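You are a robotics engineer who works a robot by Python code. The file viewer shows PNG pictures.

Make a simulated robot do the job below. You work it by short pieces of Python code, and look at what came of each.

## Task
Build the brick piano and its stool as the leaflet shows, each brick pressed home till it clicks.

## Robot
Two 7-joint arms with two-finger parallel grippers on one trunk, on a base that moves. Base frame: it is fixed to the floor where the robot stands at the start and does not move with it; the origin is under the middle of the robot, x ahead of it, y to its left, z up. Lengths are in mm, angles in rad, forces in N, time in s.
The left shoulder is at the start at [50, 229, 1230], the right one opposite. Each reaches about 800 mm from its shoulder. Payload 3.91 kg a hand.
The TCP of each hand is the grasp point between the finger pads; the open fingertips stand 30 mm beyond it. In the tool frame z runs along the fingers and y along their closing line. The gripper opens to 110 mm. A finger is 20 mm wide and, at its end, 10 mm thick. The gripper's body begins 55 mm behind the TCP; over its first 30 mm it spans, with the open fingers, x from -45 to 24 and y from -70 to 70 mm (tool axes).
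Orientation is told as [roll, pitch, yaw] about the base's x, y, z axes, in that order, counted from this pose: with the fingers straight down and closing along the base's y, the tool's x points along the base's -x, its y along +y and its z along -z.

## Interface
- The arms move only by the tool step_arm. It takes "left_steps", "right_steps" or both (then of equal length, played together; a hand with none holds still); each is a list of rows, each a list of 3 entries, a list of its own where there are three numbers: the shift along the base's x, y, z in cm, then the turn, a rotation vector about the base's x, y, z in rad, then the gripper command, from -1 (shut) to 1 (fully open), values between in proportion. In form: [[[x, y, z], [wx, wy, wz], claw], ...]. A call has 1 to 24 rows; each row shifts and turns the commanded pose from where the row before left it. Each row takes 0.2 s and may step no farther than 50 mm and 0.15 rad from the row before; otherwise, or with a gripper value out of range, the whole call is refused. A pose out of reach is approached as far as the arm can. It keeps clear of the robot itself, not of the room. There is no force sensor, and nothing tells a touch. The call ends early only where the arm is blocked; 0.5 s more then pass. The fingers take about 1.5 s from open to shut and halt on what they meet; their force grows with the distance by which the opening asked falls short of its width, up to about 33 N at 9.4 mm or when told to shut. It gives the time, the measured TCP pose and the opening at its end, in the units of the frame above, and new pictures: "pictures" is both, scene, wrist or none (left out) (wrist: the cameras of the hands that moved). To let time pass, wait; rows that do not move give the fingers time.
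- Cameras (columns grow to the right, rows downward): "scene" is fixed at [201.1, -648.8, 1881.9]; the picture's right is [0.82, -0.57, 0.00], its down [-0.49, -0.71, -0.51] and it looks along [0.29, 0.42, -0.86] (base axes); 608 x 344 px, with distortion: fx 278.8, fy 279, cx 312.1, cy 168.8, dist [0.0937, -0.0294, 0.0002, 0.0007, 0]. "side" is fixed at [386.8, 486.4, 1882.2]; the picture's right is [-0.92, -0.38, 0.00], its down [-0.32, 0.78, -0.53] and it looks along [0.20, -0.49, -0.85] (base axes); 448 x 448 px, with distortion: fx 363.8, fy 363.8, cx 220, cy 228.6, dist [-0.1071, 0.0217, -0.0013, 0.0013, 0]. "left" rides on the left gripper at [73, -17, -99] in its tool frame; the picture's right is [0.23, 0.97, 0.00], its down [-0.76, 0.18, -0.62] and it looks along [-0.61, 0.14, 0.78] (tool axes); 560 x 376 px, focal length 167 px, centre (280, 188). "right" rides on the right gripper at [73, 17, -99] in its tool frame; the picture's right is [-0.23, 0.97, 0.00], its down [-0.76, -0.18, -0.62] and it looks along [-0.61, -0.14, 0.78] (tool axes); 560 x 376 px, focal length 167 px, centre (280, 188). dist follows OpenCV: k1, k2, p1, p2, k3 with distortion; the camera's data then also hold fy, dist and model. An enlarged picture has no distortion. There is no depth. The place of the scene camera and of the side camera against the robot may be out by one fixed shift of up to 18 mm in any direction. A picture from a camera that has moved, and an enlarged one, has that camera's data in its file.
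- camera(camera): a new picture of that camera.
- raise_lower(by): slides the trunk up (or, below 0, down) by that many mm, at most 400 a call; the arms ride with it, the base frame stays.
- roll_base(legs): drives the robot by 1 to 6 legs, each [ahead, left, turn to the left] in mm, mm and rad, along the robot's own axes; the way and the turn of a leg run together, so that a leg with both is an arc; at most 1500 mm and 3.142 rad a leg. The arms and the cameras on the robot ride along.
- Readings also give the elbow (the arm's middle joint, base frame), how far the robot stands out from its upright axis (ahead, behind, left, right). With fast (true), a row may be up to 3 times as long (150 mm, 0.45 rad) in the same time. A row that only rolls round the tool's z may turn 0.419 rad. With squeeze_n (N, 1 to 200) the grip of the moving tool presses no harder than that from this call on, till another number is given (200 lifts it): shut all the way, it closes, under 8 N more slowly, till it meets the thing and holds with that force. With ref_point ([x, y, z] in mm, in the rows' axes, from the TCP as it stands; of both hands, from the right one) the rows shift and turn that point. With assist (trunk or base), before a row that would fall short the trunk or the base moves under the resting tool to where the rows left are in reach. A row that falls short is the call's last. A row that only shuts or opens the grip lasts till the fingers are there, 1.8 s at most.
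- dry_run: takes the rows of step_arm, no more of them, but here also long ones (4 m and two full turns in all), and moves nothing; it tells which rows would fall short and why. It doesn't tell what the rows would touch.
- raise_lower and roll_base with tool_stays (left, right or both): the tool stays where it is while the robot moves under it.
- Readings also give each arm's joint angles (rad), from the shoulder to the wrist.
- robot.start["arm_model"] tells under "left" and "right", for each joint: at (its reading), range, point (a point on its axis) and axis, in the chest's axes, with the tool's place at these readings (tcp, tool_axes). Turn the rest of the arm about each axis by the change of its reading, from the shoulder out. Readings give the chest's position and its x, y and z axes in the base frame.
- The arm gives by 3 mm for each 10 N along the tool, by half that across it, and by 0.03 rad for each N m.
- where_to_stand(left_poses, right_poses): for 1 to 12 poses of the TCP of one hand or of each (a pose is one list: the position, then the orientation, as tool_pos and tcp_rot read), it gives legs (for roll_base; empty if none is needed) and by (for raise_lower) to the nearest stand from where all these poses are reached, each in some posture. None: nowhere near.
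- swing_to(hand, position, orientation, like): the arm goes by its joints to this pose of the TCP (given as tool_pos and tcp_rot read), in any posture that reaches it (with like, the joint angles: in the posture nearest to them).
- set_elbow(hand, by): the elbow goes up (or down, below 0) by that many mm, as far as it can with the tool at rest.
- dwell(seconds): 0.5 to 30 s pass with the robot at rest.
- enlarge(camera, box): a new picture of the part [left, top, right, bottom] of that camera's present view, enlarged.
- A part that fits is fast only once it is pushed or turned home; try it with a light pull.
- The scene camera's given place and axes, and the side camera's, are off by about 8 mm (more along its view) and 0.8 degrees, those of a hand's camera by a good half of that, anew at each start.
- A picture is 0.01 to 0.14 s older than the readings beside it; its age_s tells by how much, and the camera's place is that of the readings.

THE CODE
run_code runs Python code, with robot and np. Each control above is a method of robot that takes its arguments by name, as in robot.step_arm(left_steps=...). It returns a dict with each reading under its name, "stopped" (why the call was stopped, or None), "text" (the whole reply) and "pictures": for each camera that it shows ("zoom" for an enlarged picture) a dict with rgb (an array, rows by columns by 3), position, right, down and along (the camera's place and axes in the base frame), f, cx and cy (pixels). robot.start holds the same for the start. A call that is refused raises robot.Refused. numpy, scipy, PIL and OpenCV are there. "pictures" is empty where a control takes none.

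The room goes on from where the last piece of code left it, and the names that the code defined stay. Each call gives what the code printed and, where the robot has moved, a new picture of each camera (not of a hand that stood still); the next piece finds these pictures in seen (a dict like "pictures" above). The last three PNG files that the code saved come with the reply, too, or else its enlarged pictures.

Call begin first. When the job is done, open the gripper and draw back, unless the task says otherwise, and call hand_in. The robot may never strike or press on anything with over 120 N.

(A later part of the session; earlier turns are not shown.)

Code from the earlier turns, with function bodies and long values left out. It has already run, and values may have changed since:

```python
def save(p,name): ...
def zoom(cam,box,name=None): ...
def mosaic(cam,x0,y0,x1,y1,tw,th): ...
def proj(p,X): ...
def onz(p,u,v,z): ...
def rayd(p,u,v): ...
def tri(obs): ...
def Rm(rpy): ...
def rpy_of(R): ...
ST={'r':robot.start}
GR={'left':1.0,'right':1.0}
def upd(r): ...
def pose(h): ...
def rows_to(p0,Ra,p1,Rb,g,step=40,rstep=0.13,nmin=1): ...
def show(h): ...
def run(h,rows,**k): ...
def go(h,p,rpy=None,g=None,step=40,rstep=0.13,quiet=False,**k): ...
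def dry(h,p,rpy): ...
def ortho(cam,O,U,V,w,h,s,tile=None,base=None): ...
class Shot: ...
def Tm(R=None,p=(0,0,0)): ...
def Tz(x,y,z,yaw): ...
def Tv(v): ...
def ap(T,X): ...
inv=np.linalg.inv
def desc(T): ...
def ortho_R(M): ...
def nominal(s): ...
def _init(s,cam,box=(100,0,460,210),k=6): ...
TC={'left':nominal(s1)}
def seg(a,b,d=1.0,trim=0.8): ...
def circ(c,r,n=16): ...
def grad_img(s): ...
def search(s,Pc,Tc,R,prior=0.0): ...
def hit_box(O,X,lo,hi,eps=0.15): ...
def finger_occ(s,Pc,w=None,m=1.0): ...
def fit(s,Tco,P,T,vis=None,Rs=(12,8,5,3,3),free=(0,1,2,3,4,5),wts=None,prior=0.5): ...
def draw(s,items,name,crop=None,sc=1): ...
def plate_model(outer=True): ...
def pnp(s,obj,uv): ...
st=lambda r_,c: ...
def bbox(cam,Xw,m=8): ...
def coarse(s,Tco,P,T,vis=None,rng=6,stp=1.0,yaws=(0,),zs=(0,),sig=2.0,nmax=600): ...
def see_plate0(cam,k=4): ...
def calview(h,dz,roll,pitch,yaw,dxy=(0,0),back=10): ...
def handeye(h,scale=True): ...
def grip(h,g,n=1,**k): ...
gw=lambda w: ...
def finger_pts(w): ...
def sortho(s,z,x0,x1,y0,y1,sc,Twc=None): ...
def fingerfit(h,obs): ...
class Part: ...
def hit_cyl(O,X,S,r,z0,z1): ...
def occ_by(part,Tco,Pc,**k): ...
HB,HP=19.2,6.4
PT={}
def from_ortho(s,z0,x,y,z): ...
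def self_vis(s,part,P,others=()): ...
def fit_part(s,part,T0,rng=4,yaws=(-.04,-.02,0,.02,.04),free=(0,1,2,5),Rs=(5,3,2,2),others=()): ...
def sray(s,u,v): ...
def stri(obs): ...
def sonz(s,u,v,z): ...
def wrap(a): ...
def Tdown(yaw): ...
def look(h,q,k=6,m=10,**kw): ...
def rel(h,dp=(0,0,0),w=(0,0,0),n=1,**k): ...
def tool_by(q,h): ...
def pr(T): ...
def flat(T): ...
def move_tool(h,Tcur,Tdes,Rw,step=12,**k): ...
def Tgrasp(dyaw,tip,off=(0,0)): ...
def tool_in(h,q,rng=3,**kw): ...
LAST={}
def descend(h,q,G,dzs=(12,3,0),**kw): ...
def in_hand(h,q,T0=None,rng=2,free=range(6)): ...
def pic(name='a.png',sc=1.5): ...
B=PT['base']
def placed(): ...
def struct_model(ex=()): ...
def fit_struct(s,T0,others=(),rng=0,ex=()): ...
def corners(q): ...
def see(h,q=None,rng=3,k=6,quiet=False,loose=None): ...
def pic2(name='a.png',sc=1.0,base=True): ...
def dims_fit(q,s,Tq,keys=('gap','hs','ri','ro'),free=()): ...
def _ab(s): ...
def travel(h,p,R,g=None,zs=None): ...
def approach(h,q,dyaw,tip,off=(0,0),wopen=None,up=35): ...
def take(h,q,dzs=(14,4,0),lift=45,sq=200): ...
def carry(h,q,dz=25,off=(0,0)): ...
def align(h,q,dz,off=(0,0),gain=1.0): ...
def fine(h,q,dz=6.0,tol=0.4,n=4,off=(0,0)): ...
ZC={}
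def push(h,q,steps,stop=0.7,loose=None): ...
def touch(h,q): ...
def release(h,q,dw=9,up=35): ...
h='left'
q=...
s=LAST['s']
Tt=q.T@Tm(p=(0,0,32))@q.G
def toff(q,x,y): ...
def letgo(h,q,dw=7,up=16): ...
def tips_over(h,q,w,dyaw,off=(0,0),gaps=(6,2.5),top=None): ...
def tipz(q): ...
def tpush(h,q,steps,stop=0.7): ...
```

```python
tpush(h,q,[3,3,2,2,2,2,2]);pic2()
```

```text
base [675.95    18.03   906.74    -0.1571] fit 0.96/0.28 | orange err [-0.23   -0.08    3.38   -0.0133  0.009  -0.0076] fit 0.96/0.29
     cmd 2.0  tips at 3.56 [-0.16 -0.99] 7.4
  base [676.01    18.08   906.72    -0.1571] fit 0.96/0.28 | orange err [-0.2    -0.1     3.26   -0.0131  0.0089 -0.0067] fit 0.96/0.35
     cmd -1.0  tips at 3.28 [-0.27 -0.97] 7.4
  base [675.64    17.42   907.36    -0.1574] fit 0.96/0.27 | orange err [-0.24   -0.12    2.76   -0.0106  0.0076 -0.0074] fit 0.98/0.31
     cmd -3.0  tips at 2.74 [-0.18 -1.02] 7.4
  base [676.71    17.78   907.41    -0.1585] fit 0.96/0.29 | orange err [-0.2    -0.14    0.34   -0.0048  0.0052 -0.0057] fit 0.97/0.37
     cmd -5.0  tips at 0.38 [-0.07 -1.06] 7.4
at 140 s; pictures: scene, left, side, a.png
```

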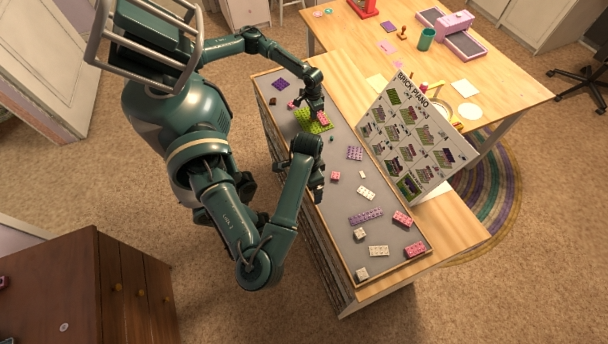

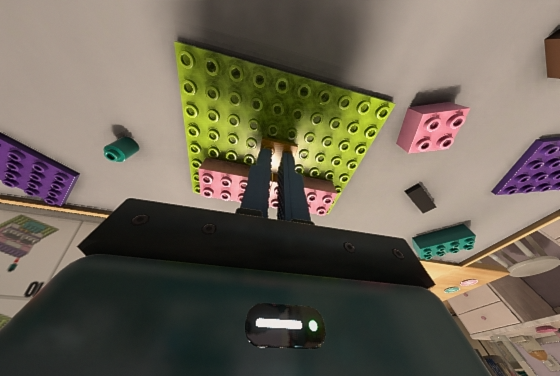

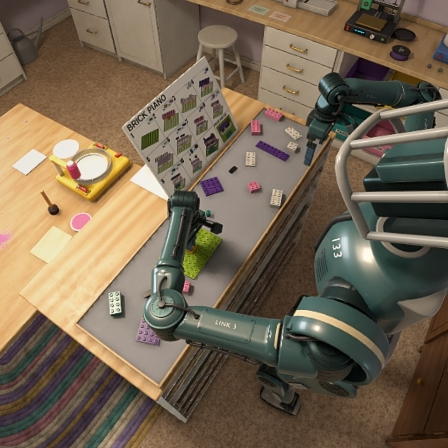

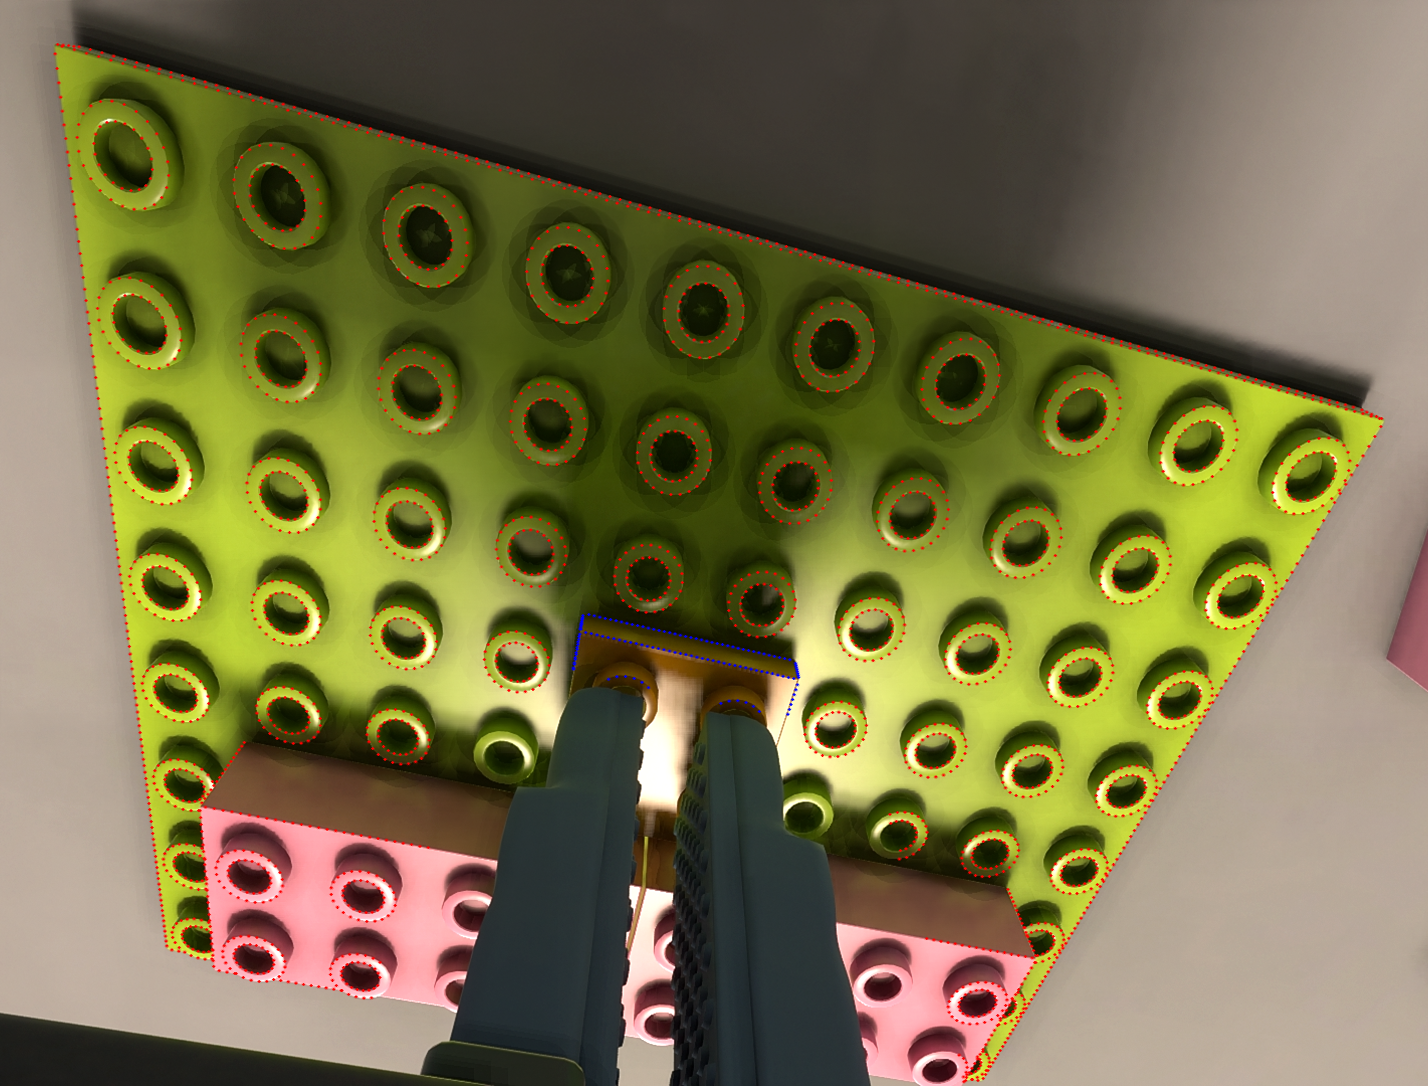

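```python
tpush(h,q,[3])
def tips_off(h,q,up=30):
    rel(h,(0,0,-ZC[h]+6),n=4);GR[h]=gw(60);rel(h,(0,0,up-6),n=3);grip(h,gw(60));q.placed=True;see(h,q,loose=q.tgt)
tips_off(h,q);pic2('b.png',base=False)
def park(h):
    p,R=pose(h);go(h,[p[0],p[1],max(p[2],1090)],quiet=True)
    travel(h,[560,330,1110] if h=='left' else [450,-330,1110],Rm([0,0,-0.17]),zs=1090)
park('left')
h='right';q=PT['w2A'];q.tgt=Tz(0,48,HP,0)
print(ap(inv(q.T),ap(PT['pur8'].T,corners(PT['pur8'])))[::2].round(1))
approach(h,q,0,9,wopen=40);pic()
```

```text
base [676.66    17.68   907.38    -0.1584] fit 0.96/0.28 | orange err [-0.21   -0.14    0.32   -0.0051  0.0063 -0.0059] fit 0.96/0.37
     cmd -8.0  tips at 0.32 [-0.1  -1.05] 7.4
  base [675.3     16.64   906.85    -0.1572] fit 0.95/0.24 | orange err [ 0.12   -0.71   -1.06   -0.0141 -0.0023 -0.0022] fit 0.93/0.45
left t 147.9 [ 560.7  329.9 1111.8] [ 0.002  0.005 -0.178] w 59.8 stopped None
[[120.1  24.2   0. ]
 [ -6.8  37.    0. ]
 [123.3  55.7   0. ]
 [ -3.7  68.4   0. ]]
right t 151.0 [ 509.6 -502.3  981. ] [ 0.    -0.001 -0.145] w 40.6 stopped None
   w2A world [ 509.52   -504.74    906.6      -0.1459] tool in part [-0.05    2.26   44.6     0.001  -0.001   0.0009] fit 0.98 0.22
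at 151 s; pictures: scene, right, left, side, b.png, a.png
```

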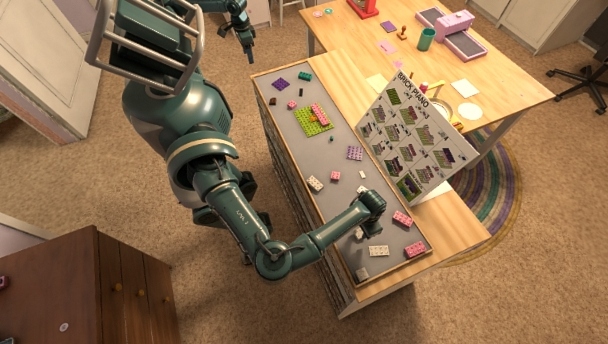

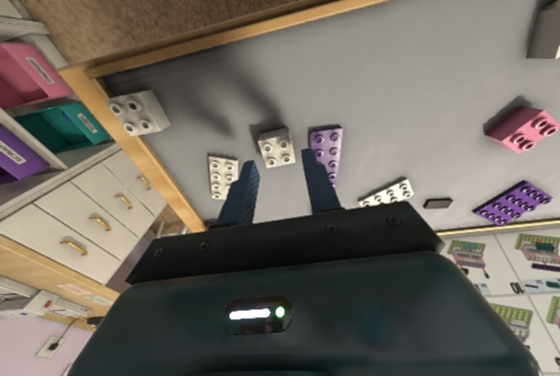

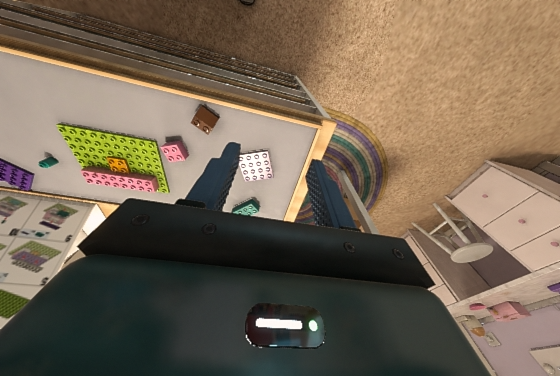

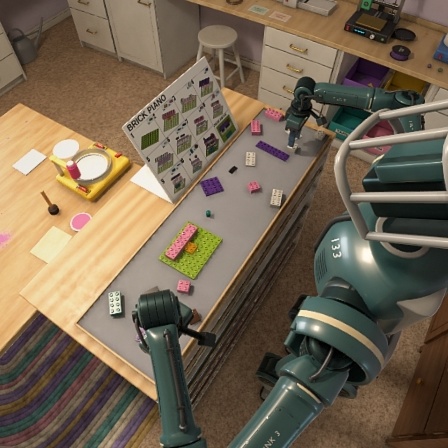

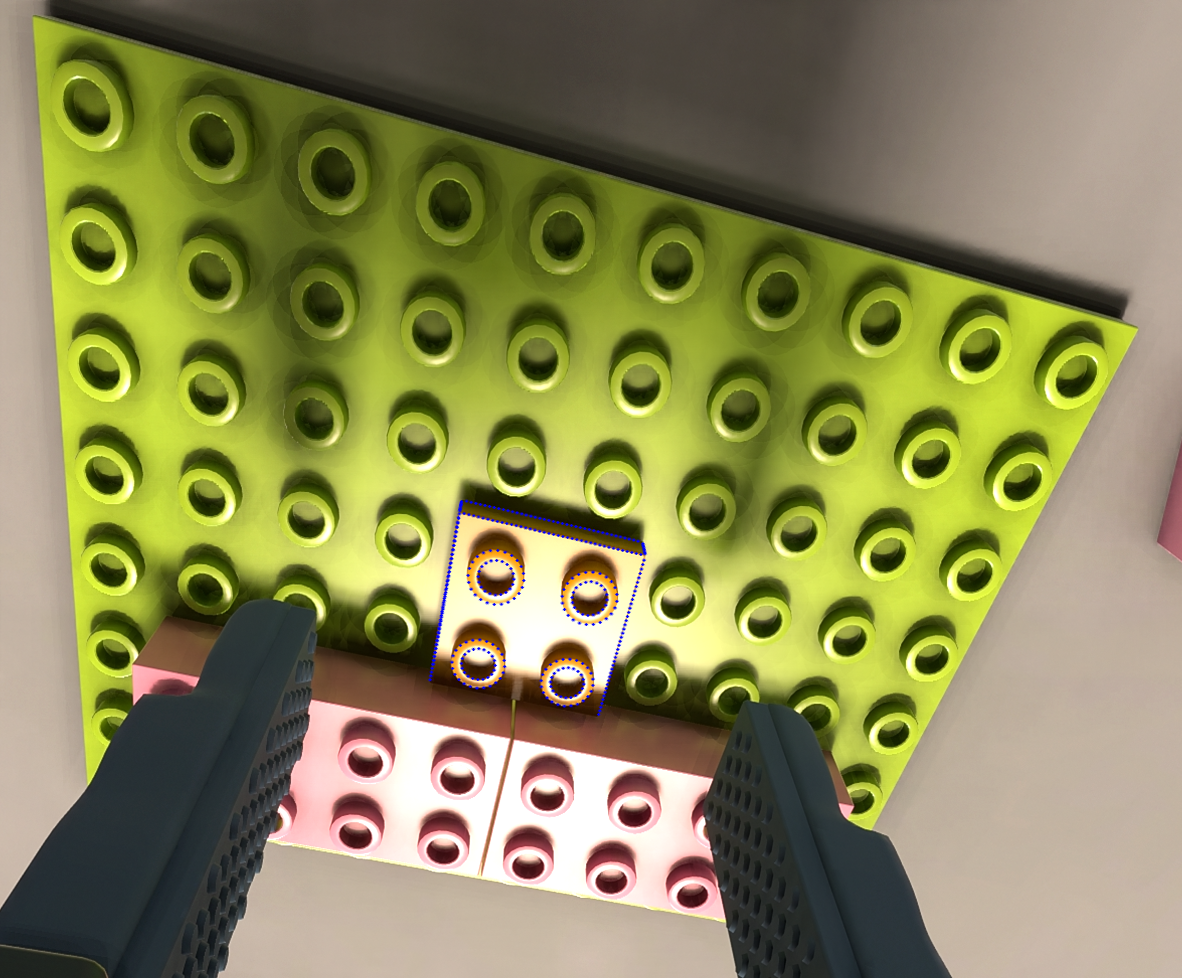

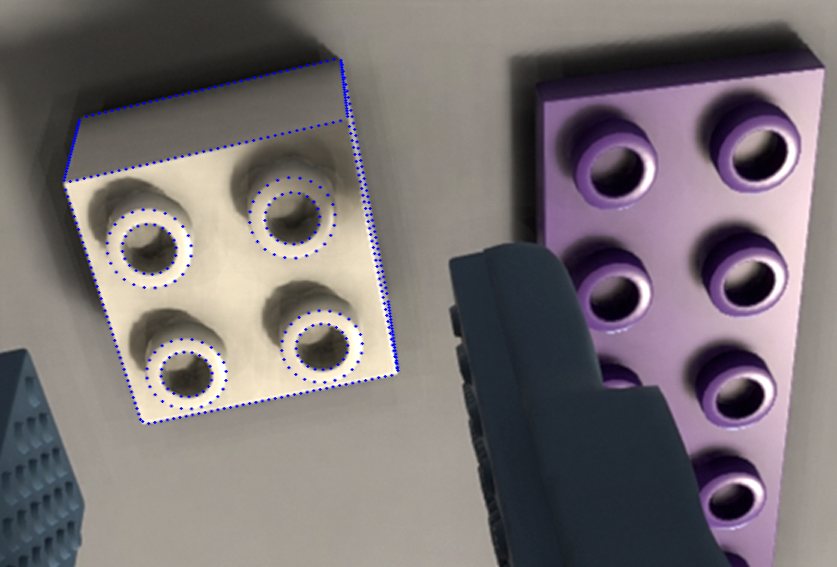

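```python
take(h,q);pic('b.png')
def setdown(h,q,away=(0,0),hi=32):
    a=np.array(away,float)
    carry(h,q,hi,toff(q,*(4*a)));align(h,q,14,toff(q,*(2.5*a)));align(h,q,8.5,toff(q,*a));fine(h,q,6,off=toff(q,*(.1*a)));touch(h,q)
def centred(tol=0.6):
    d=desc(LAST['E']);return np.hypot(d[0],d[1])<tol and d[2]<3.8
setdown(h,q,(-1,0));pic2()
```

```text
w2A world [ 509.52   -504.74    906.6      -0.1463] tool in part [-0.05    2.26   44.6     0.001  -0.001   0.0013] fit 0.98 0.22
   w2A world [ 508.9    -505.62    906.46     -0.1487] tool in part [-0.58   -0.87   24.24    0.     -0.003   0.0037] fit 0.95 0.28
   w2A world [ 511.07   -505.74    906.       -0.1467] tool in part [ 0.25    0.58   13.6    -0.01    0.003  -0.0073] fit 0.97 0.28
   w2A world [ 509.39   -505.83    906.43     -0.1523] tool in part [-0.09    0.02    8.17    0.004  -0.006   0.0043] fit 0.93 0.37
right t 153.9 [ 509.1 -506.   944.5] [ 0.004 -0.006 -0.148] w 30.5 stopped None
  held w2A tool in part [-0.66   -0.05    8.72    0.0074 -0.0025  0.0012] w 30.5 fit 0.96 0.24
right t 161.4 [677.6  66.4 983.8] [ 0.011 -0.004 -0.156] w 30.5 stopped None
  base [676.37    17.79   906.82    -0.1606] fit 0.98/0.29 | w2A err [-6.03    0.54   29.31    0.0061  0.0067  0.0025] fit 0.91/0.30 tip 11.21 w 30.5
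  base [677.05    17.96   907.84    -0.1599] fit 0.96/0.33 | w2A err [-2.5     1.19   13.08    0.0048  0.0024  0.0009] fit 0.92/0.30 tip 11.06 w 30.5
  base [676.11   16.94  907.11   -0.161] fit 0.96/0.32 | w2A err [-0.59   -0.26    8.92    0.0055  0.0027  0.0019] fit 0.91/0.30 tip 11.03 w 30.5
  base [675.29    19.03   905.78    -0.1592] fit 0.96/0.33 | w2A err [-0.42   -0.26    5.84   -0.0065 -0.0049 -0.0059] fit 0.90/0.28 tip 11.00 w 30.5
  base [676.75    18.11   906.77    -0.1595] fit 0.95/0.32 | w2A err [ 0.36   -0.71    6.77   -0.0069 -0.0022  0.0023] fit 0.91/0.29 tip 11.02 w 30.5
  base [675.98    17.52   906.07    -0.1595] fit 0.95/0.32 | w2A err [-0.41   -0.35    6.01    0.0057  0.0008  0.0026] fit 0.91/0.27 tip 11.00 w 30.5
  base [675.51    16.64   906.73    -0.1591] fit 0.95/0.34 | w2A err [-0.11    0.66    5.75    0.0053  0.0016  0.0031] fit 0.90/0.28 tip 10.99 w 30.5
cmd 2.0   base [675.88    18.23   905.19    -0.1614] fit 0.95/0.35 | w2A err [ 0.1     0.01    3.34    0.0025 -0.0011 -0.0022] fit 0.91/0.32 tip 11.02 w 30.5
cmd 0.0   base [675.85    18.31   905.6     -0.1595] fit 0.95/0.34 | w2A err [ 0.12    0.      2.94    0.0019 -0.0024 -0.0024] fit 0.91/0.31 tip 10.99 w 30.5
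at 166 s; pictures: scene, right, side, b.png, a.png
```

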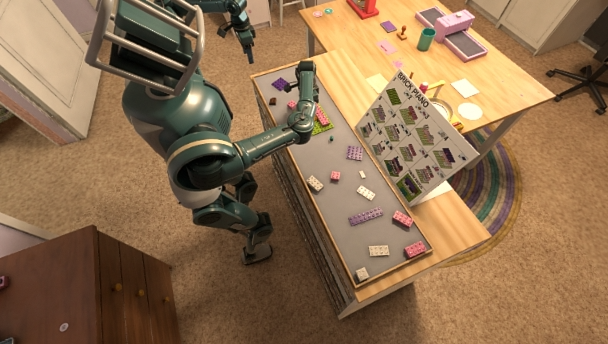

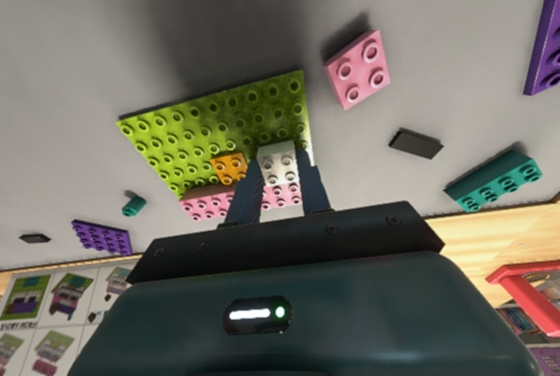

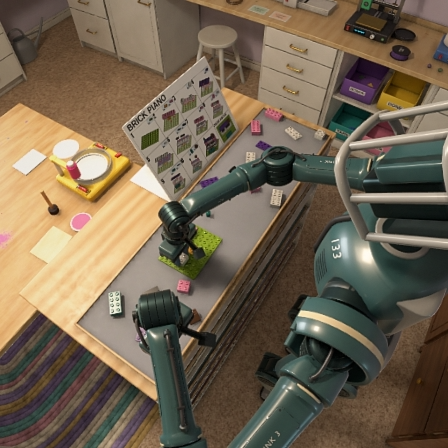

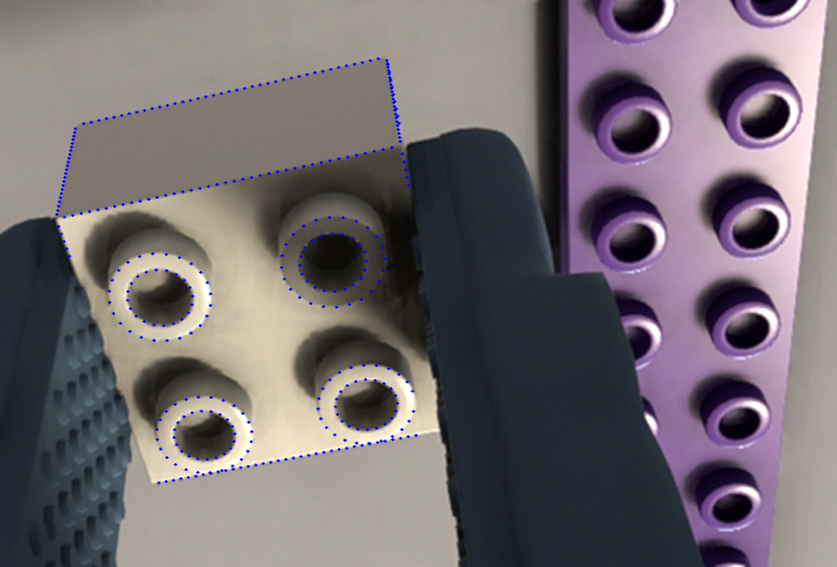

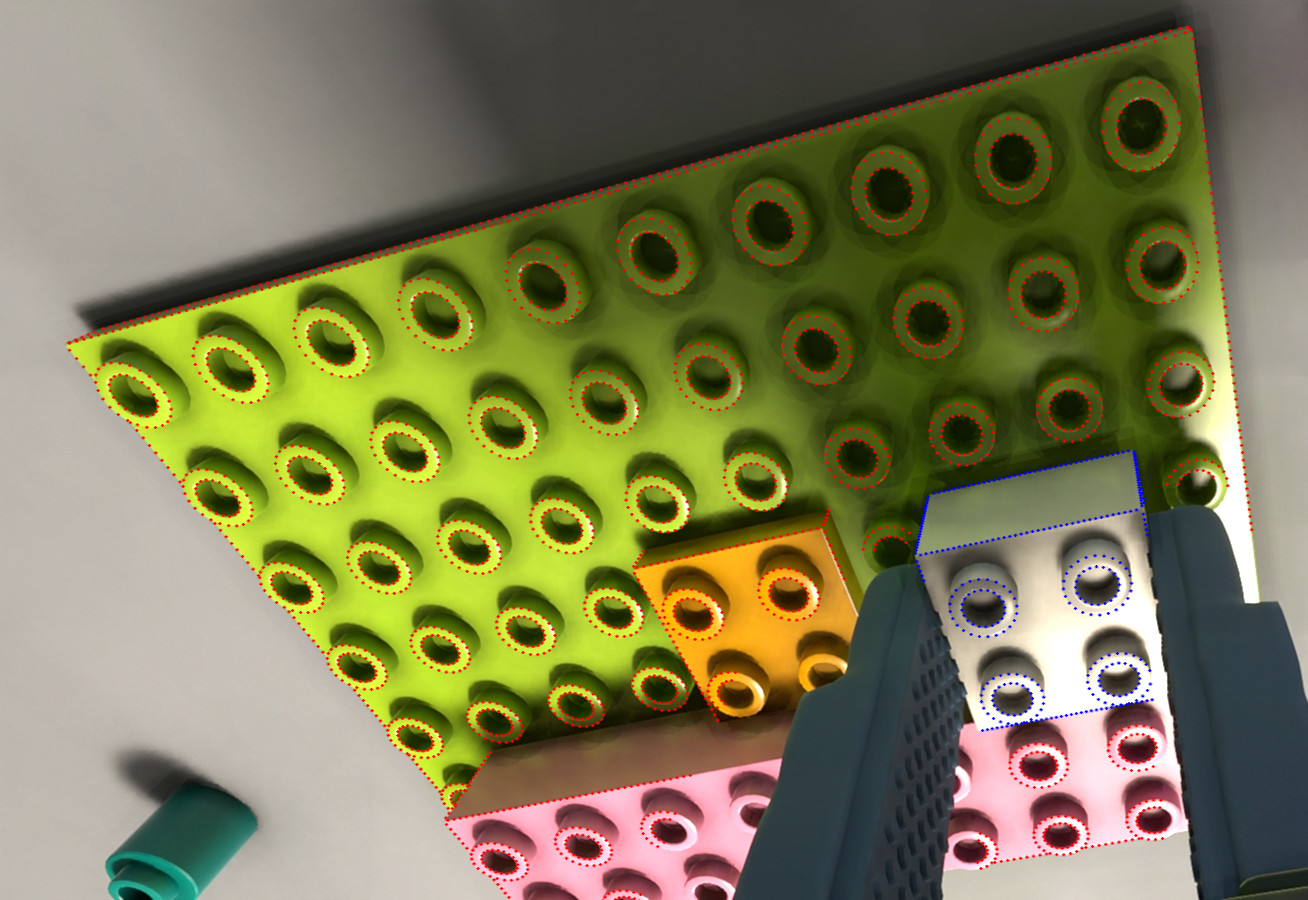

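```python
assert centred()
push(h,q,[3,2,2,2,2])
assert LAST['E'][2,3]<0.7
push(h,q,[3]);release(h,q,dw=7);pic2('b.png',base=False)
q=PT['w2B'];q.tgt=Tz(0,-48,HP,0)
approach(h,q,0,10,wopen=40)
s,T1,info=look(h,q,m=30);draw(s,[(ap(T1,info['Pv']),(0,0,255))],'a.png',sc=1.5);
```

```text
cmd -3.0   base [676.05    18.37   905.56    -0.1593] fit 0.95/0.33 | w2A err [ 0.15   -0.      2.45    0.0024 -0.004  -0.0016] fit 0.92/0.30 tip 11.04 w 30.5
cmd -5.0   base [675.62    17.98   906.79    -0.1593] fit 0.94/0.34 | w2A err [ 0.14   -0.03   -0.02    0.0009  0.0001 -0.0025] fit 0.91/0.37 tip 11.16 w 30.5
cmd -8.0   base [675.66    17.95   906.8     -0.1576] fit 0.95/0.35 | w2A err [ 0.18   -0.03   -0.19    0.0003 -0.001  -0.0017] fit 0.91/0.35 tip 11.15 w 30.5
right t 170.4 [683.6  65.  988.7] [ 0.002 -0.012 -0.157] w 38.1 stopped None
  base [676.12   17.21  907.3    -0.158] fit 0.96/0.28 | w2A err [ 0.43   -0.3    -0.73   -0.0085 -0.0023 -0.0021] fit 0.93/0.28
right t 176.0 [ 453.9 -540.8 1058.8] [ 0.    -0.005 -0.213] w 40.5 stopped None
   w2B world [ 430.22   -611.6     907.29     -0.2084] tool in part [  8.52    74.17   121.41     0.      -0.005   -0.0046] fit 0.99 0.19
   w2B [ 430.23   -611.61    907.28      0.        0.       -0.2086] 0.99 0.19 467
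at 176 s; pictures: scene, right, side, b.png, a.png
```

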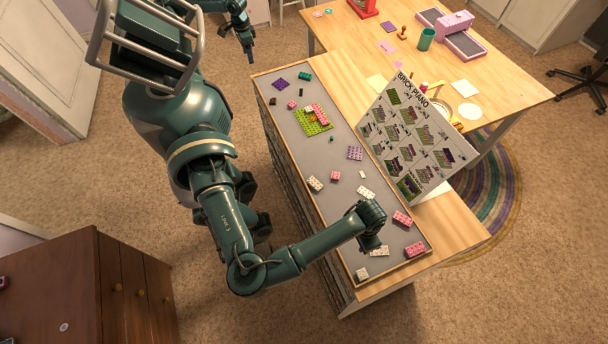

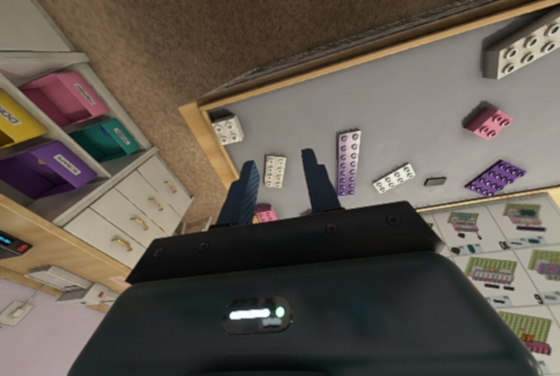

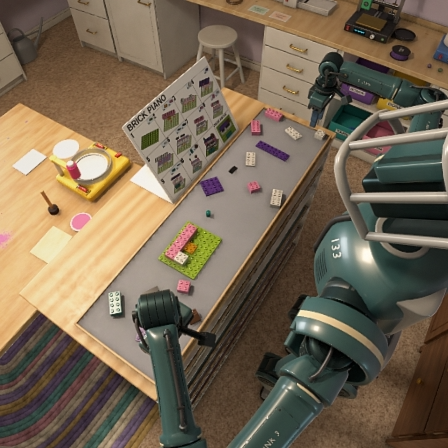

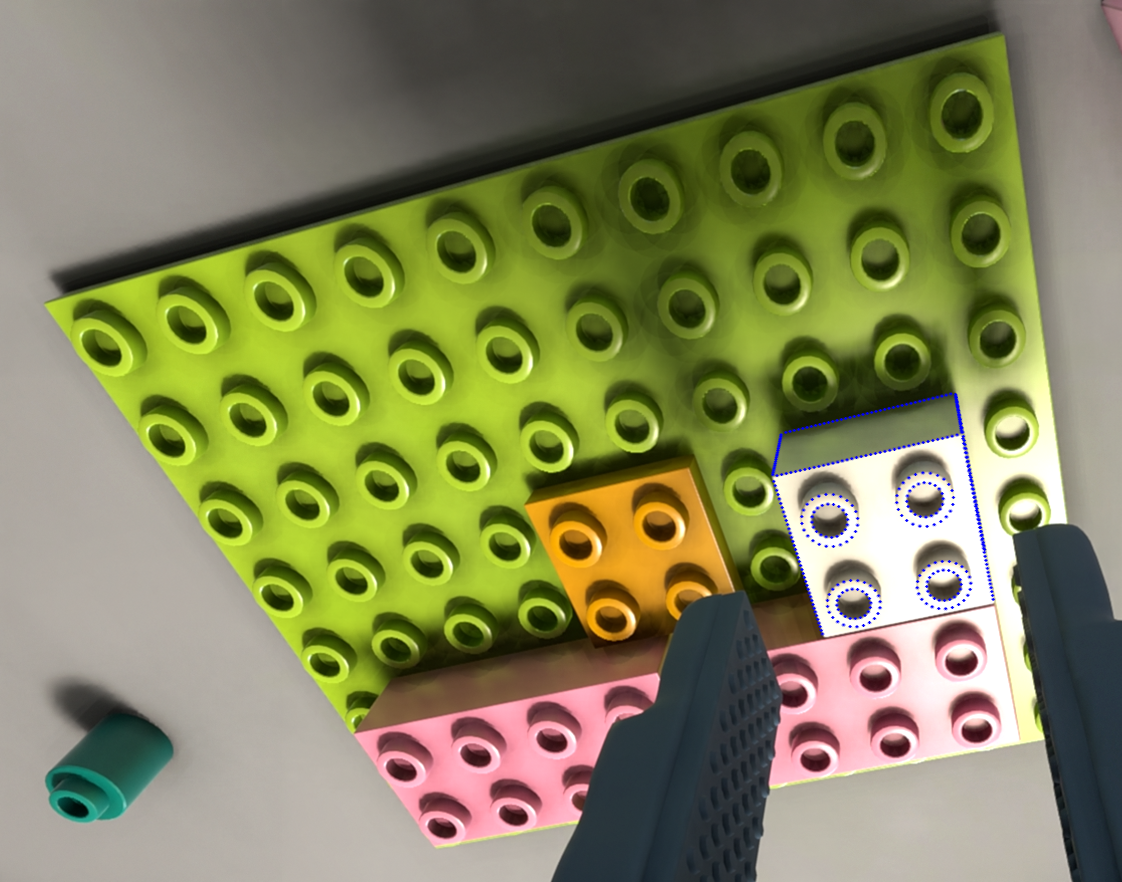

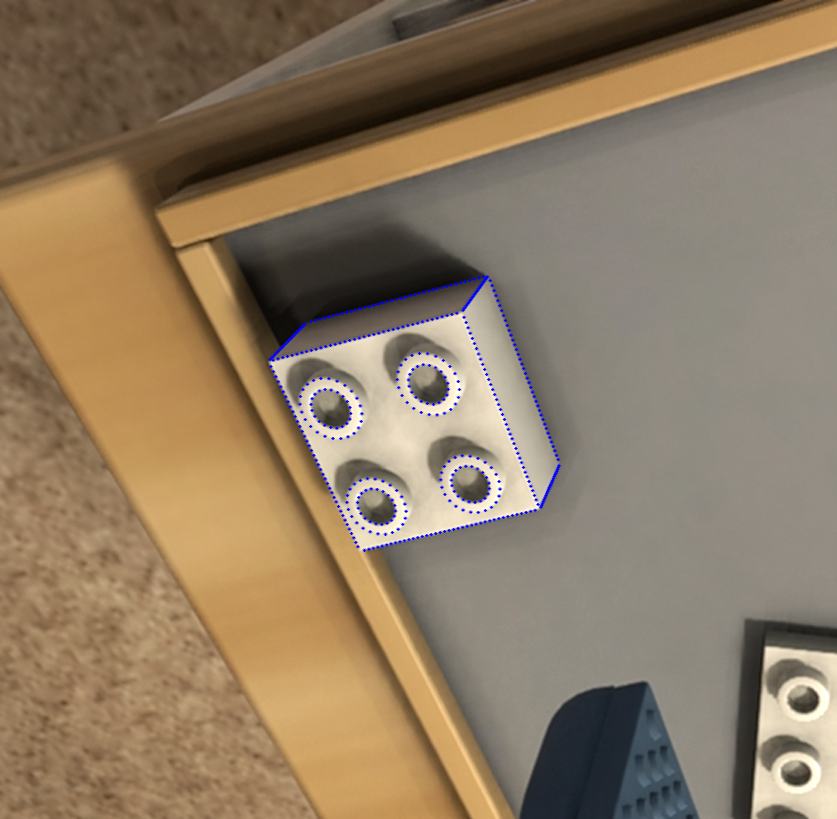

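```python
print(ST['r']['text'])
Tt=q.T@Tm(p=(0,0,35))@q.G
print(dry(h,Tt[:3,3],rpy_of(Tt[:3,:3])))
print(dry(h,Tt[:3,3]+[0,0,70],rpy_of(Tt[:3,:3])))
```

```text
time: 176.2
left_tool_pos: [560.4, 330.6, 1111.6]
left_tcp_rot: [0.001, 0.001, -0.177]
left_gripper_width: 59.8
left_joint angles: [1.518, 1.471, -1.25, 2.232, 1.733, -1.787, 0.784]
left_elbow: [377.4, 556.6, 1236.1]
right_tool_pos: [453.9, -540.8, 1058.7]
right_tcp_rot: [0.0, -0.005, -0.213]
right_gripper_width: 40.5
right_joint angles: [1.267, 1.559, -1.21, 1.653, -1.571, 1.625, -3.016]
right_elbow: [157.1, -494.0, 1230.7]
right joints allow a turn about the tool's z of: [5.934, 0.0]
trunk travel left (down, up): [-450.0, 53.0]
robot x, y, heading: [182.1, 46.9, -0.18]
stands out: [419.0, 295.0, 599.0, 591.0]
chest position: [181.9, 48.2, 1230.7]
chest axes: [[0.9837, -0.1798, 0.0], [0.1798, 0.9837, 0.0], [0.0, 0.0, 1.0]]
right hand would fall short: row 1, 2 (row 1: joint 7 at its end (1 is at the shoulder); short by 49.0 mm and 0.0 rad; another posture of the arm reaches the last pose; with assist the robot looks for a place from which the rows are in reach)
right hand would fall short: row 1 (row 1: joint 7 at its end (1 is at the shoulder); short by 73.0 mm and 0.0 rad; another posture of the arm reaches the last pose; with assist the robot looks for a place from which the rows are in reach)
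at 176 s; pictures: scene, side
```

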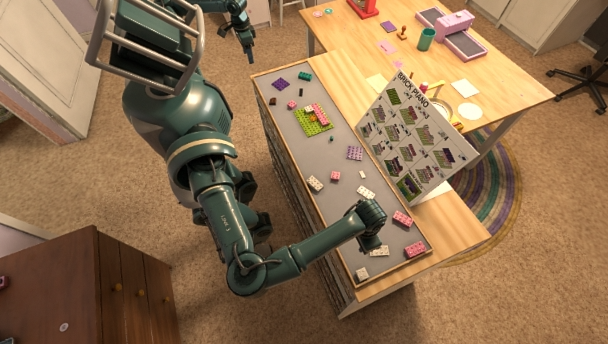

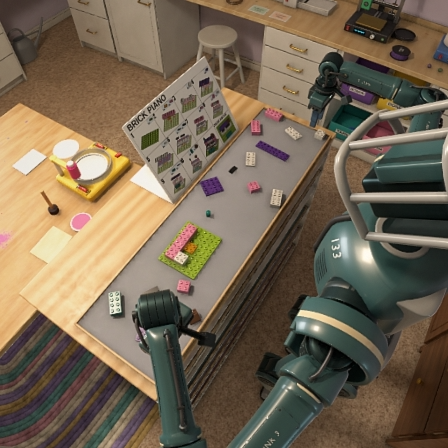

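```python
_go=go
def go(h,p,rpy=None,**k):
    r=_go(h,p,rpy,**k);e=np.linalg.norm(np.array(r[h+'_tool_pos'])-p)
    if e>7: print(r['text']);raise RuntimeError('fell short by %.0f'%e)
    return r
go(h,[460,-530,1060],[0,0,-1.0])
approach(h,q,-np.pi/2,9.5,wopen=40);take(h,q)
q.tgt=Tz(0,-48,HP,np.pi/2)
p,R=pose(h);go(h,[p[0],p[1],1060],step=30);in_hand(h,q)
go(h,[560,-300,1060],[0,0,-0.9]);in_hand(h,q)
go(h,[660,-35,1060],[0,0,-0.16]);in_hand(h,q);pic()
```

```text
right t 178.0 [ 460.3 -528.7 1059.8] [-0.01  -0.001 -1.005] w 40.5 stopped None
right t 180.9 [ 431.8 -611.5  981.2] [-0.005 -0.001 -1.782] w 40.5 stopped None
   w2B world [ 430.61   -610.42    906.67     -0.2087] tool in part [ 1.68   -0.75   44.53   -0.003  -0.001  -1.5733] fit 0.91 0.29
   w2B world [ 430.6    -610.43    906.66     -0.2086] tool in part [ 1.69   -0.74   44.54   -0.003  -0.001  -1.5734] fit 0.9 0.28
   w2B world [ 429.65   -611.81    908.08     -0.2094] tool in part [-0.19    0.18   23.62    0.004  -0.005  -1.5726] fit 0.89 0.34
   w2B world [ 430.27   -610.25    905.34     -0.2079] tool in part [ 0.14   -0.02   12.66    0.      0.006  -1.5721] fit 0.82 0.3
   w2B world [ 430.6    -611.49    906.63     -0.2091] tool in part [-0.3    -0.48   11.07   -0.003  -0.002  -1.5709] fit 0.9 0.32
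right t 184.1 [ 430.1 -611.9  947.7] [-0.003 -0.002 -1.771] w 30.5 stopped None
  held w2B tool in part [ 0.3     0.05   11.5    -0.0071 -0.0071 -1.5684] w 30.5 fit 0.84 0.46
right t 186.9 [ 429.1 -610.7 1059.7] [-0.002 -0.002 -1.771] w 30.5 stopped None
  held w2B tool in part [ 0.22    0.02   11.31   -0.0055 -0.0106 -1.5662] w 30.5 fit 0.84 0.45
right t 189.3 [ 559.3 -299.8 1055.6] [ 0.005 -0.005 -0.913] w 30.5 stopped None
  held w2B tool in part [ 0.25   -0.02   11.72   -0.0027  0.0022 -1.5726] w 30.5 fit 0.93 0.33
right t 191.4 [ 661.   -37.8 1065.1] [-0.006  0.    -0.151] w 30.5 stopped None
  held w2B tool in part [ 0.2    -0.07   11.38   -0.0038 -0.0021 -1.5697] w 30.5 fit 0.94 0.34
at 191 s; pictures: scene, right, side, a.png
```

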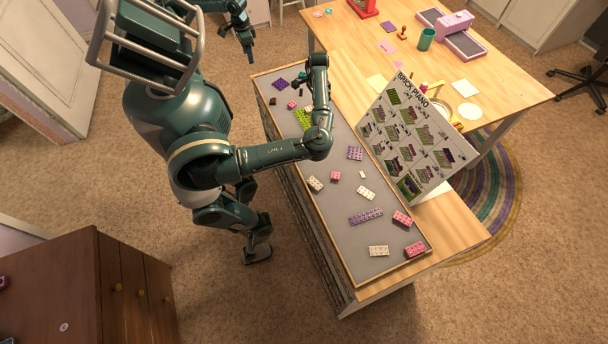

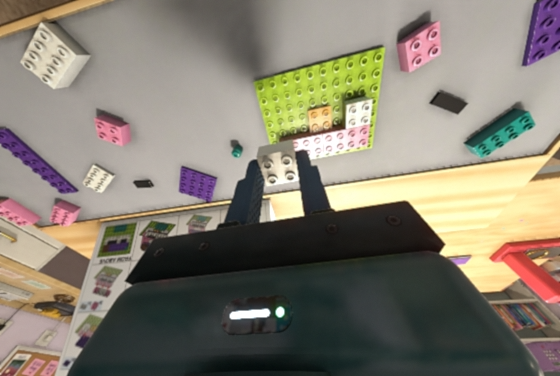

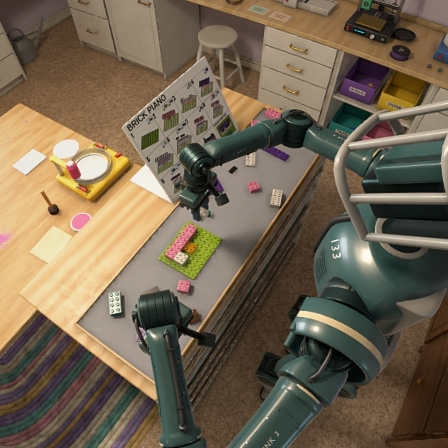

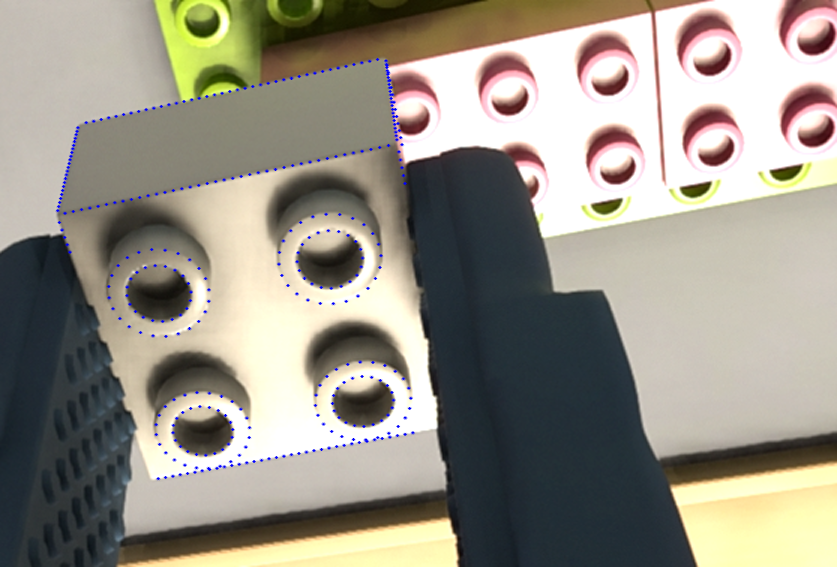

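```python
setdown(h,q,(-1,0))
assert centred()
push(h,q,[3,2,2,2,2])
assert LAST['E'][2,3]<0.7
push(h,q,[3]);release(h,q,dw=7);pic2('b.png',base=False)
q=PT['purB']
Tt=q.T@Tm(p=(0,0,70))@Tgrasp(0,1)
travel(h,[Tt[0,3]-30,Tt[1,3]+10,1030],Rm([0,0,-0.5]),g=1)
s,T1,info=look(h,q,m=40,rng=6);draw(s,[(ap(T1,info['Pv']),(0,0,255))],'a.png',sc=1.3);q.T=flat(s.Twt@TC[h]@T1)
```

```text
right t 193.2 [664.6 -27.7 987.8] [ 0.003 -0.002 -0.153] w 30.5 stopped None
  base [677.18    17.04   907.5     -0.1624] fit 0.97/0.31 | w2B err [ 1.8     5.41   32.79    0.0026 -0.0027  0.0054] fit 0.93/0.31 tip 11.08 w 30.5
  base [676.86    17.71   905.83    -0.1606] fit 0.96/0.34 | w2B err [-0.05    1.46   14.64    0.0045 -0.0058 -0.0031] fit 0.91/0.31 tip 10.95 w 30.5
  base [675.82    17.36   907.7     -0.1591] fit 0.95/0.36 | w2B err [ 0.14    1.77    8.09    0.0007  0.006  -0.0024] fit 0.89/0.31 tip 10.91 w 30.5
  base [675.5     18.15   906.71    -0.1612] fit 0.94/0.36 | w2B err [-0.03    0.02    6.88   -0.0032 -0.0029  0.0067] fit 0.92/0.30 tip 10.94 w 30.5
cmd 2.0   base [678.26    17.17   906.15    -0.1603] fit 0.94/0.38 | w2B err [ 0.04   -0.11    3.09   -0.0038 -0.0034  0.004 ] fit 0.93/0.32 tip 10.97 w 30.5
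cmd 0.0   base [678.23    17.18   906.05    -0.1598] fit 0.94/0.38 | w2B err [ 0.04   -0.14    2.98   -0.0045 -0.0033  0.0035] fit 0.93/0.32 tip 10.99 w 30.5
cmd -3.0   base [678.21    17.28   906.      -0.1597] fit 0.94/0.37 | w2B err [ 0.05   -0.14    2.72   -0.0044 -0.003   0.0032] fit 0.92/0.33 tip 11.01 w 30.5
cmd -5.0   base [676.47    17.07   907.11    -0.1595] fit 0.93/0.38 | w2B err [ 0.03   -0.18   -0.16   -0.0031 -0.0023  0.002 ] fit 0.94/0.37 tip 11.08 w 30.5
cmd -8.0   base [676.48    17.08   907.16    -0.1595] fit 0.93/0.38 | w2B err [ 0.04   -0.16   -0.17   -0.0027 -0.0024  0.0034] fit 0.93/0.37 tip 11.08 w 30.5
right t 199.8 [668.5 -29.5 987. ] [-0.002 -0.012 -0.154] w 38.4 stopped None
  base [676.28   18.52  907.25   -0.159] fit 0.95/0.29 | w2B err [-0.     -0.21   -0.21   -0.0059  0.0003  0.0044] fit 0.94/0.27
right t 203.2 [ 677.9 -220.8 1029.1] [ 0.001  0.004 -0.5  ] w 109.7 stopped None
   purB [ 711.5    -230.14    905.77      0.        0.       -0.7983] 0.98 0.24 1073
at 203 s; pictures: scene, right, side, b.png, a.png
```

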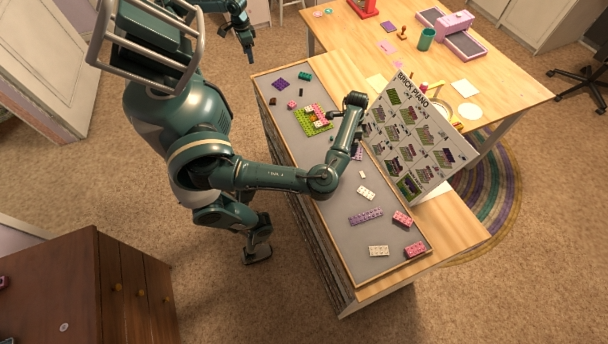

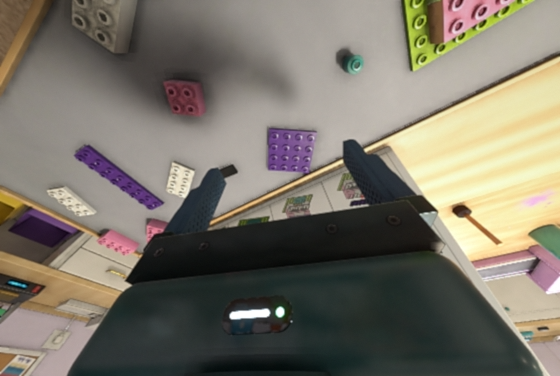

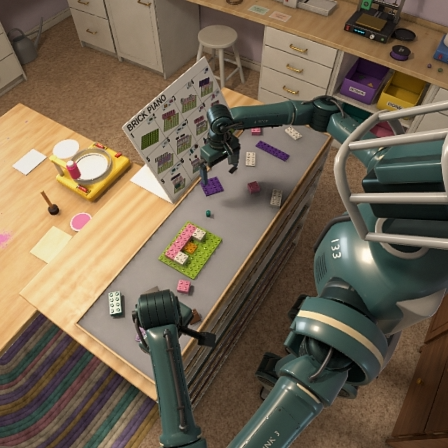

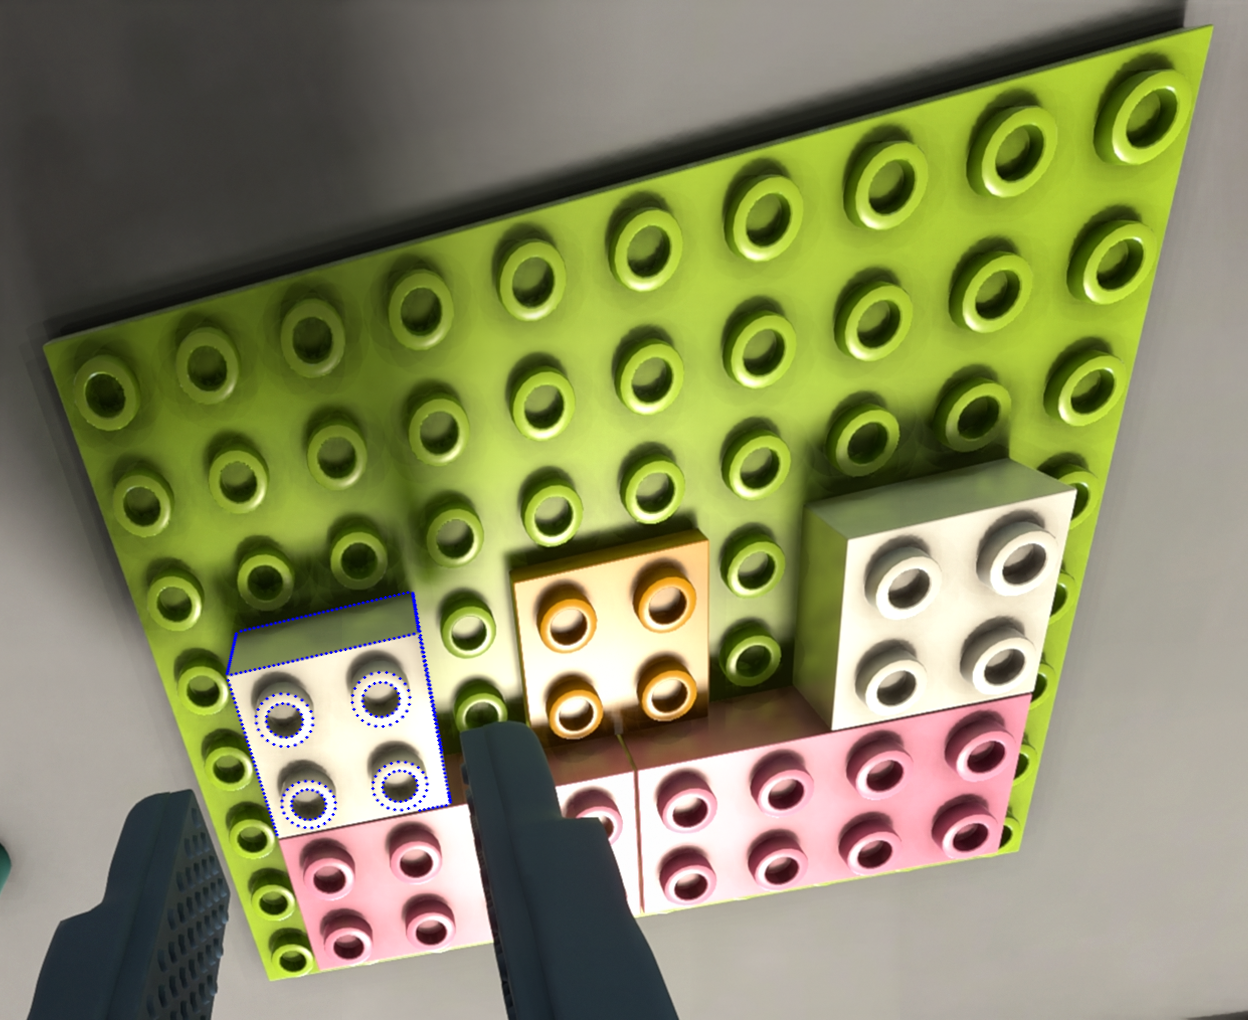

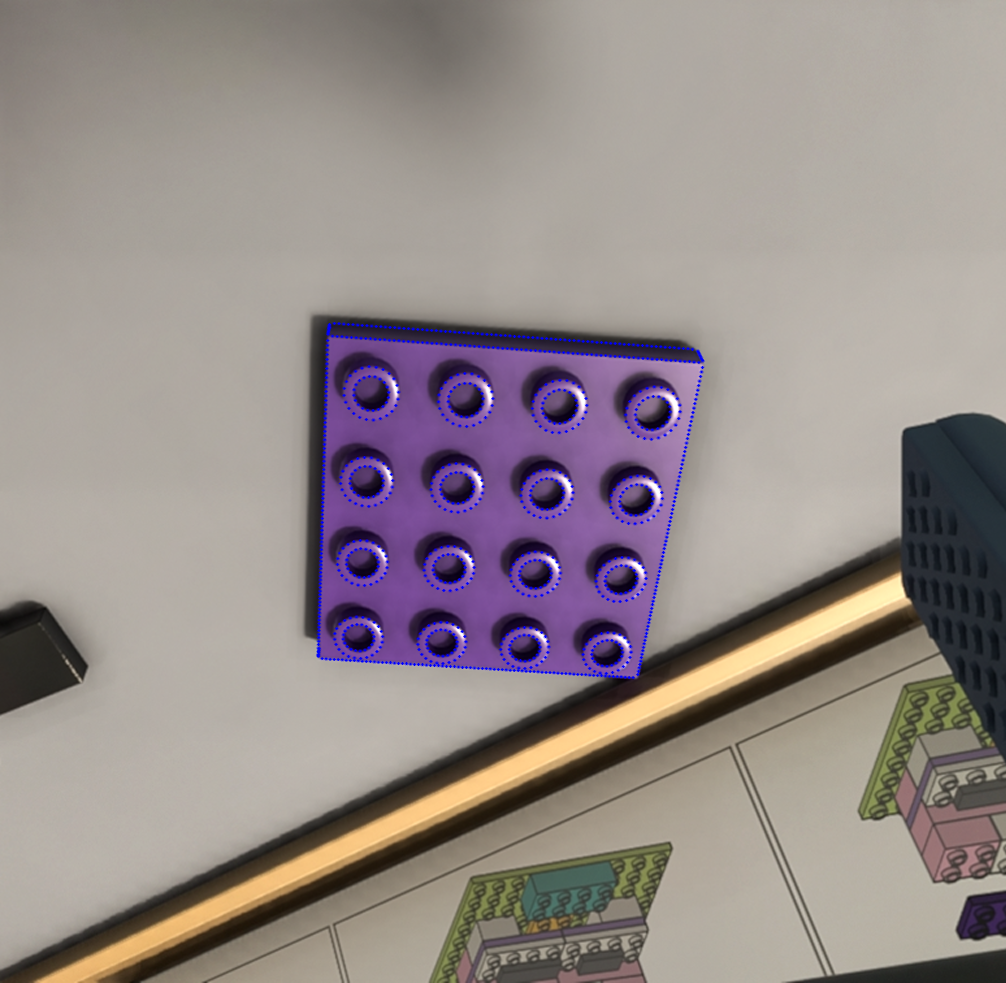

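```python
q.tgt=Tz(16,-32,HP+HB,-np.pi/2)
approach(h,q,0,1.2,off=(4,0),wopen=73);take(h,q,dzs=(14,5,2,0));pic('b.png')
setdown(h,q,(0,0),hi=24);pic2()
```

```text
right t 207.1 [ 714.4 -234.1  974.4] [-0.003  0.002 -0.799] w 72.9 stopped None
   purB world [ 712.44   -229.37    906.99     -0.7982] tool in part [ 4.69   -1.83   37.61   -0.003   0.002  -0.0008] fit 0.95 0.34
   purB world [ 712.44   -229.37    906.98     -0.7982] tool in part [ 4.69   -1.83   37.62   -0.003   0.002  -0.0008] fit 0.95 0.35
   purB world [ 712.26   -230.29    906.65     -0.7982] tool in part [ 3.28    0.35   14.65   -0.003   0.002  -0.0008] fit 0.93 0.4
   purB world [ 713.06  -228.28   907.01    -0.799] tool in part [ 3.86  -0.35   6.69   0.011 -0.006  0.   ] fit 0.93 0.43
   purB world [ 711.57   -228.86    907.1      -0.7994] tool in part [ 4.08    0.12    3.3    -0.004   0.001  -0.0006] fit 0.91 0.43
   purB world [ 712.01   -230.46    906.5      -0.7984] tool in part [ 4.05    0.09    1.4    -0.004   0.     -0.0016] fit 0.91 0.42
right t 211.0 [ 714.8 -233.2  937.9] [-0.002  0.    -0.798] w 62.8 stopped None
  held purB tool in part [ 4.06    0.11    1.46   -0.0023  0.0001 -0.0006] w 62.8 fit 0.94 0.35
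right t 217.2 [686.4 -18.  987.1] [-0.001 -0.001 -1.728] w 62.8 stopped None
  base [676.25    17.04   906.46    -0.1593] fit 0.96/0.30 | purB err [-3.28   -0.32   23.76   -0.0018  0.0022  0.0026] fit 0.95/0.36 tip 1.30 w 62.8
  base [676.11    18.05   907.33    -0.1591] fit 0.96/0.30 | purB err [ 1.08   -0.61   14.26   -0.0028  0.0024  0.0023] fit 0.95/0.35 tip 1.31 w 62.8
  base [676.68    17.67   906.46    -0.1599] fit 0.95/0.31 | purB err [ 0.32   -0.19    9.52   -0.0023  0.0021  0.0033] fit 0.95/0.36 tip 1.32 w 62.8
  base [676.37    18.05   906.86    -0.1592] fit 0.95/0.31 | purB err [ 0.54   -0.16    6.28    0.0023 -0.0102 -0.0064] fit 0.96/0.36 tip 1.32 w 62.8
  base [675.91    18.26   906.3     -0.1581] fit 0.96/0.30 | purB err [ 0.12    1.15    6.41   -0.0022  0.0012  0.0034] fit 0.96/0.36 tip 1.32 w 62.8
  base [677.41    16.95   906.27    -0.1575] fit 0.95/0.30 | purB err [ 0.7    -0.17    6.19    0.0053 -0.0013 -0.0052] fit 0.96/0.36 tip 1.32 w 62.8
  base [675.79    18.68   907.42    -0.1589] fit 0.96/0.29 | purB err [-0.29    0.13    6.16    0.0025 -0.0001 -0.0027] fit 0.96/0.37 tip 1.33 w 62.8
cmd 2.0   base [677.19  17.55 907.15  -0.16] fit 0.95/0.30 | purB err [0.01   0.     3.5    0.0029 0.0004 0.0003] fit 0.96/0.37 tip 1.32 w 62.8
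cmd 0.0   base [677.17    17.56   907.2     -0.1598] fit 0.95/0.30 | purB err [-0.      0.01    3.4     0.0038  0.0002  0.0002] fit 0.96/0.37 tip 1.30 w 62.8
at 222 s; pictures: scene, right, side, b.png, a.png
```

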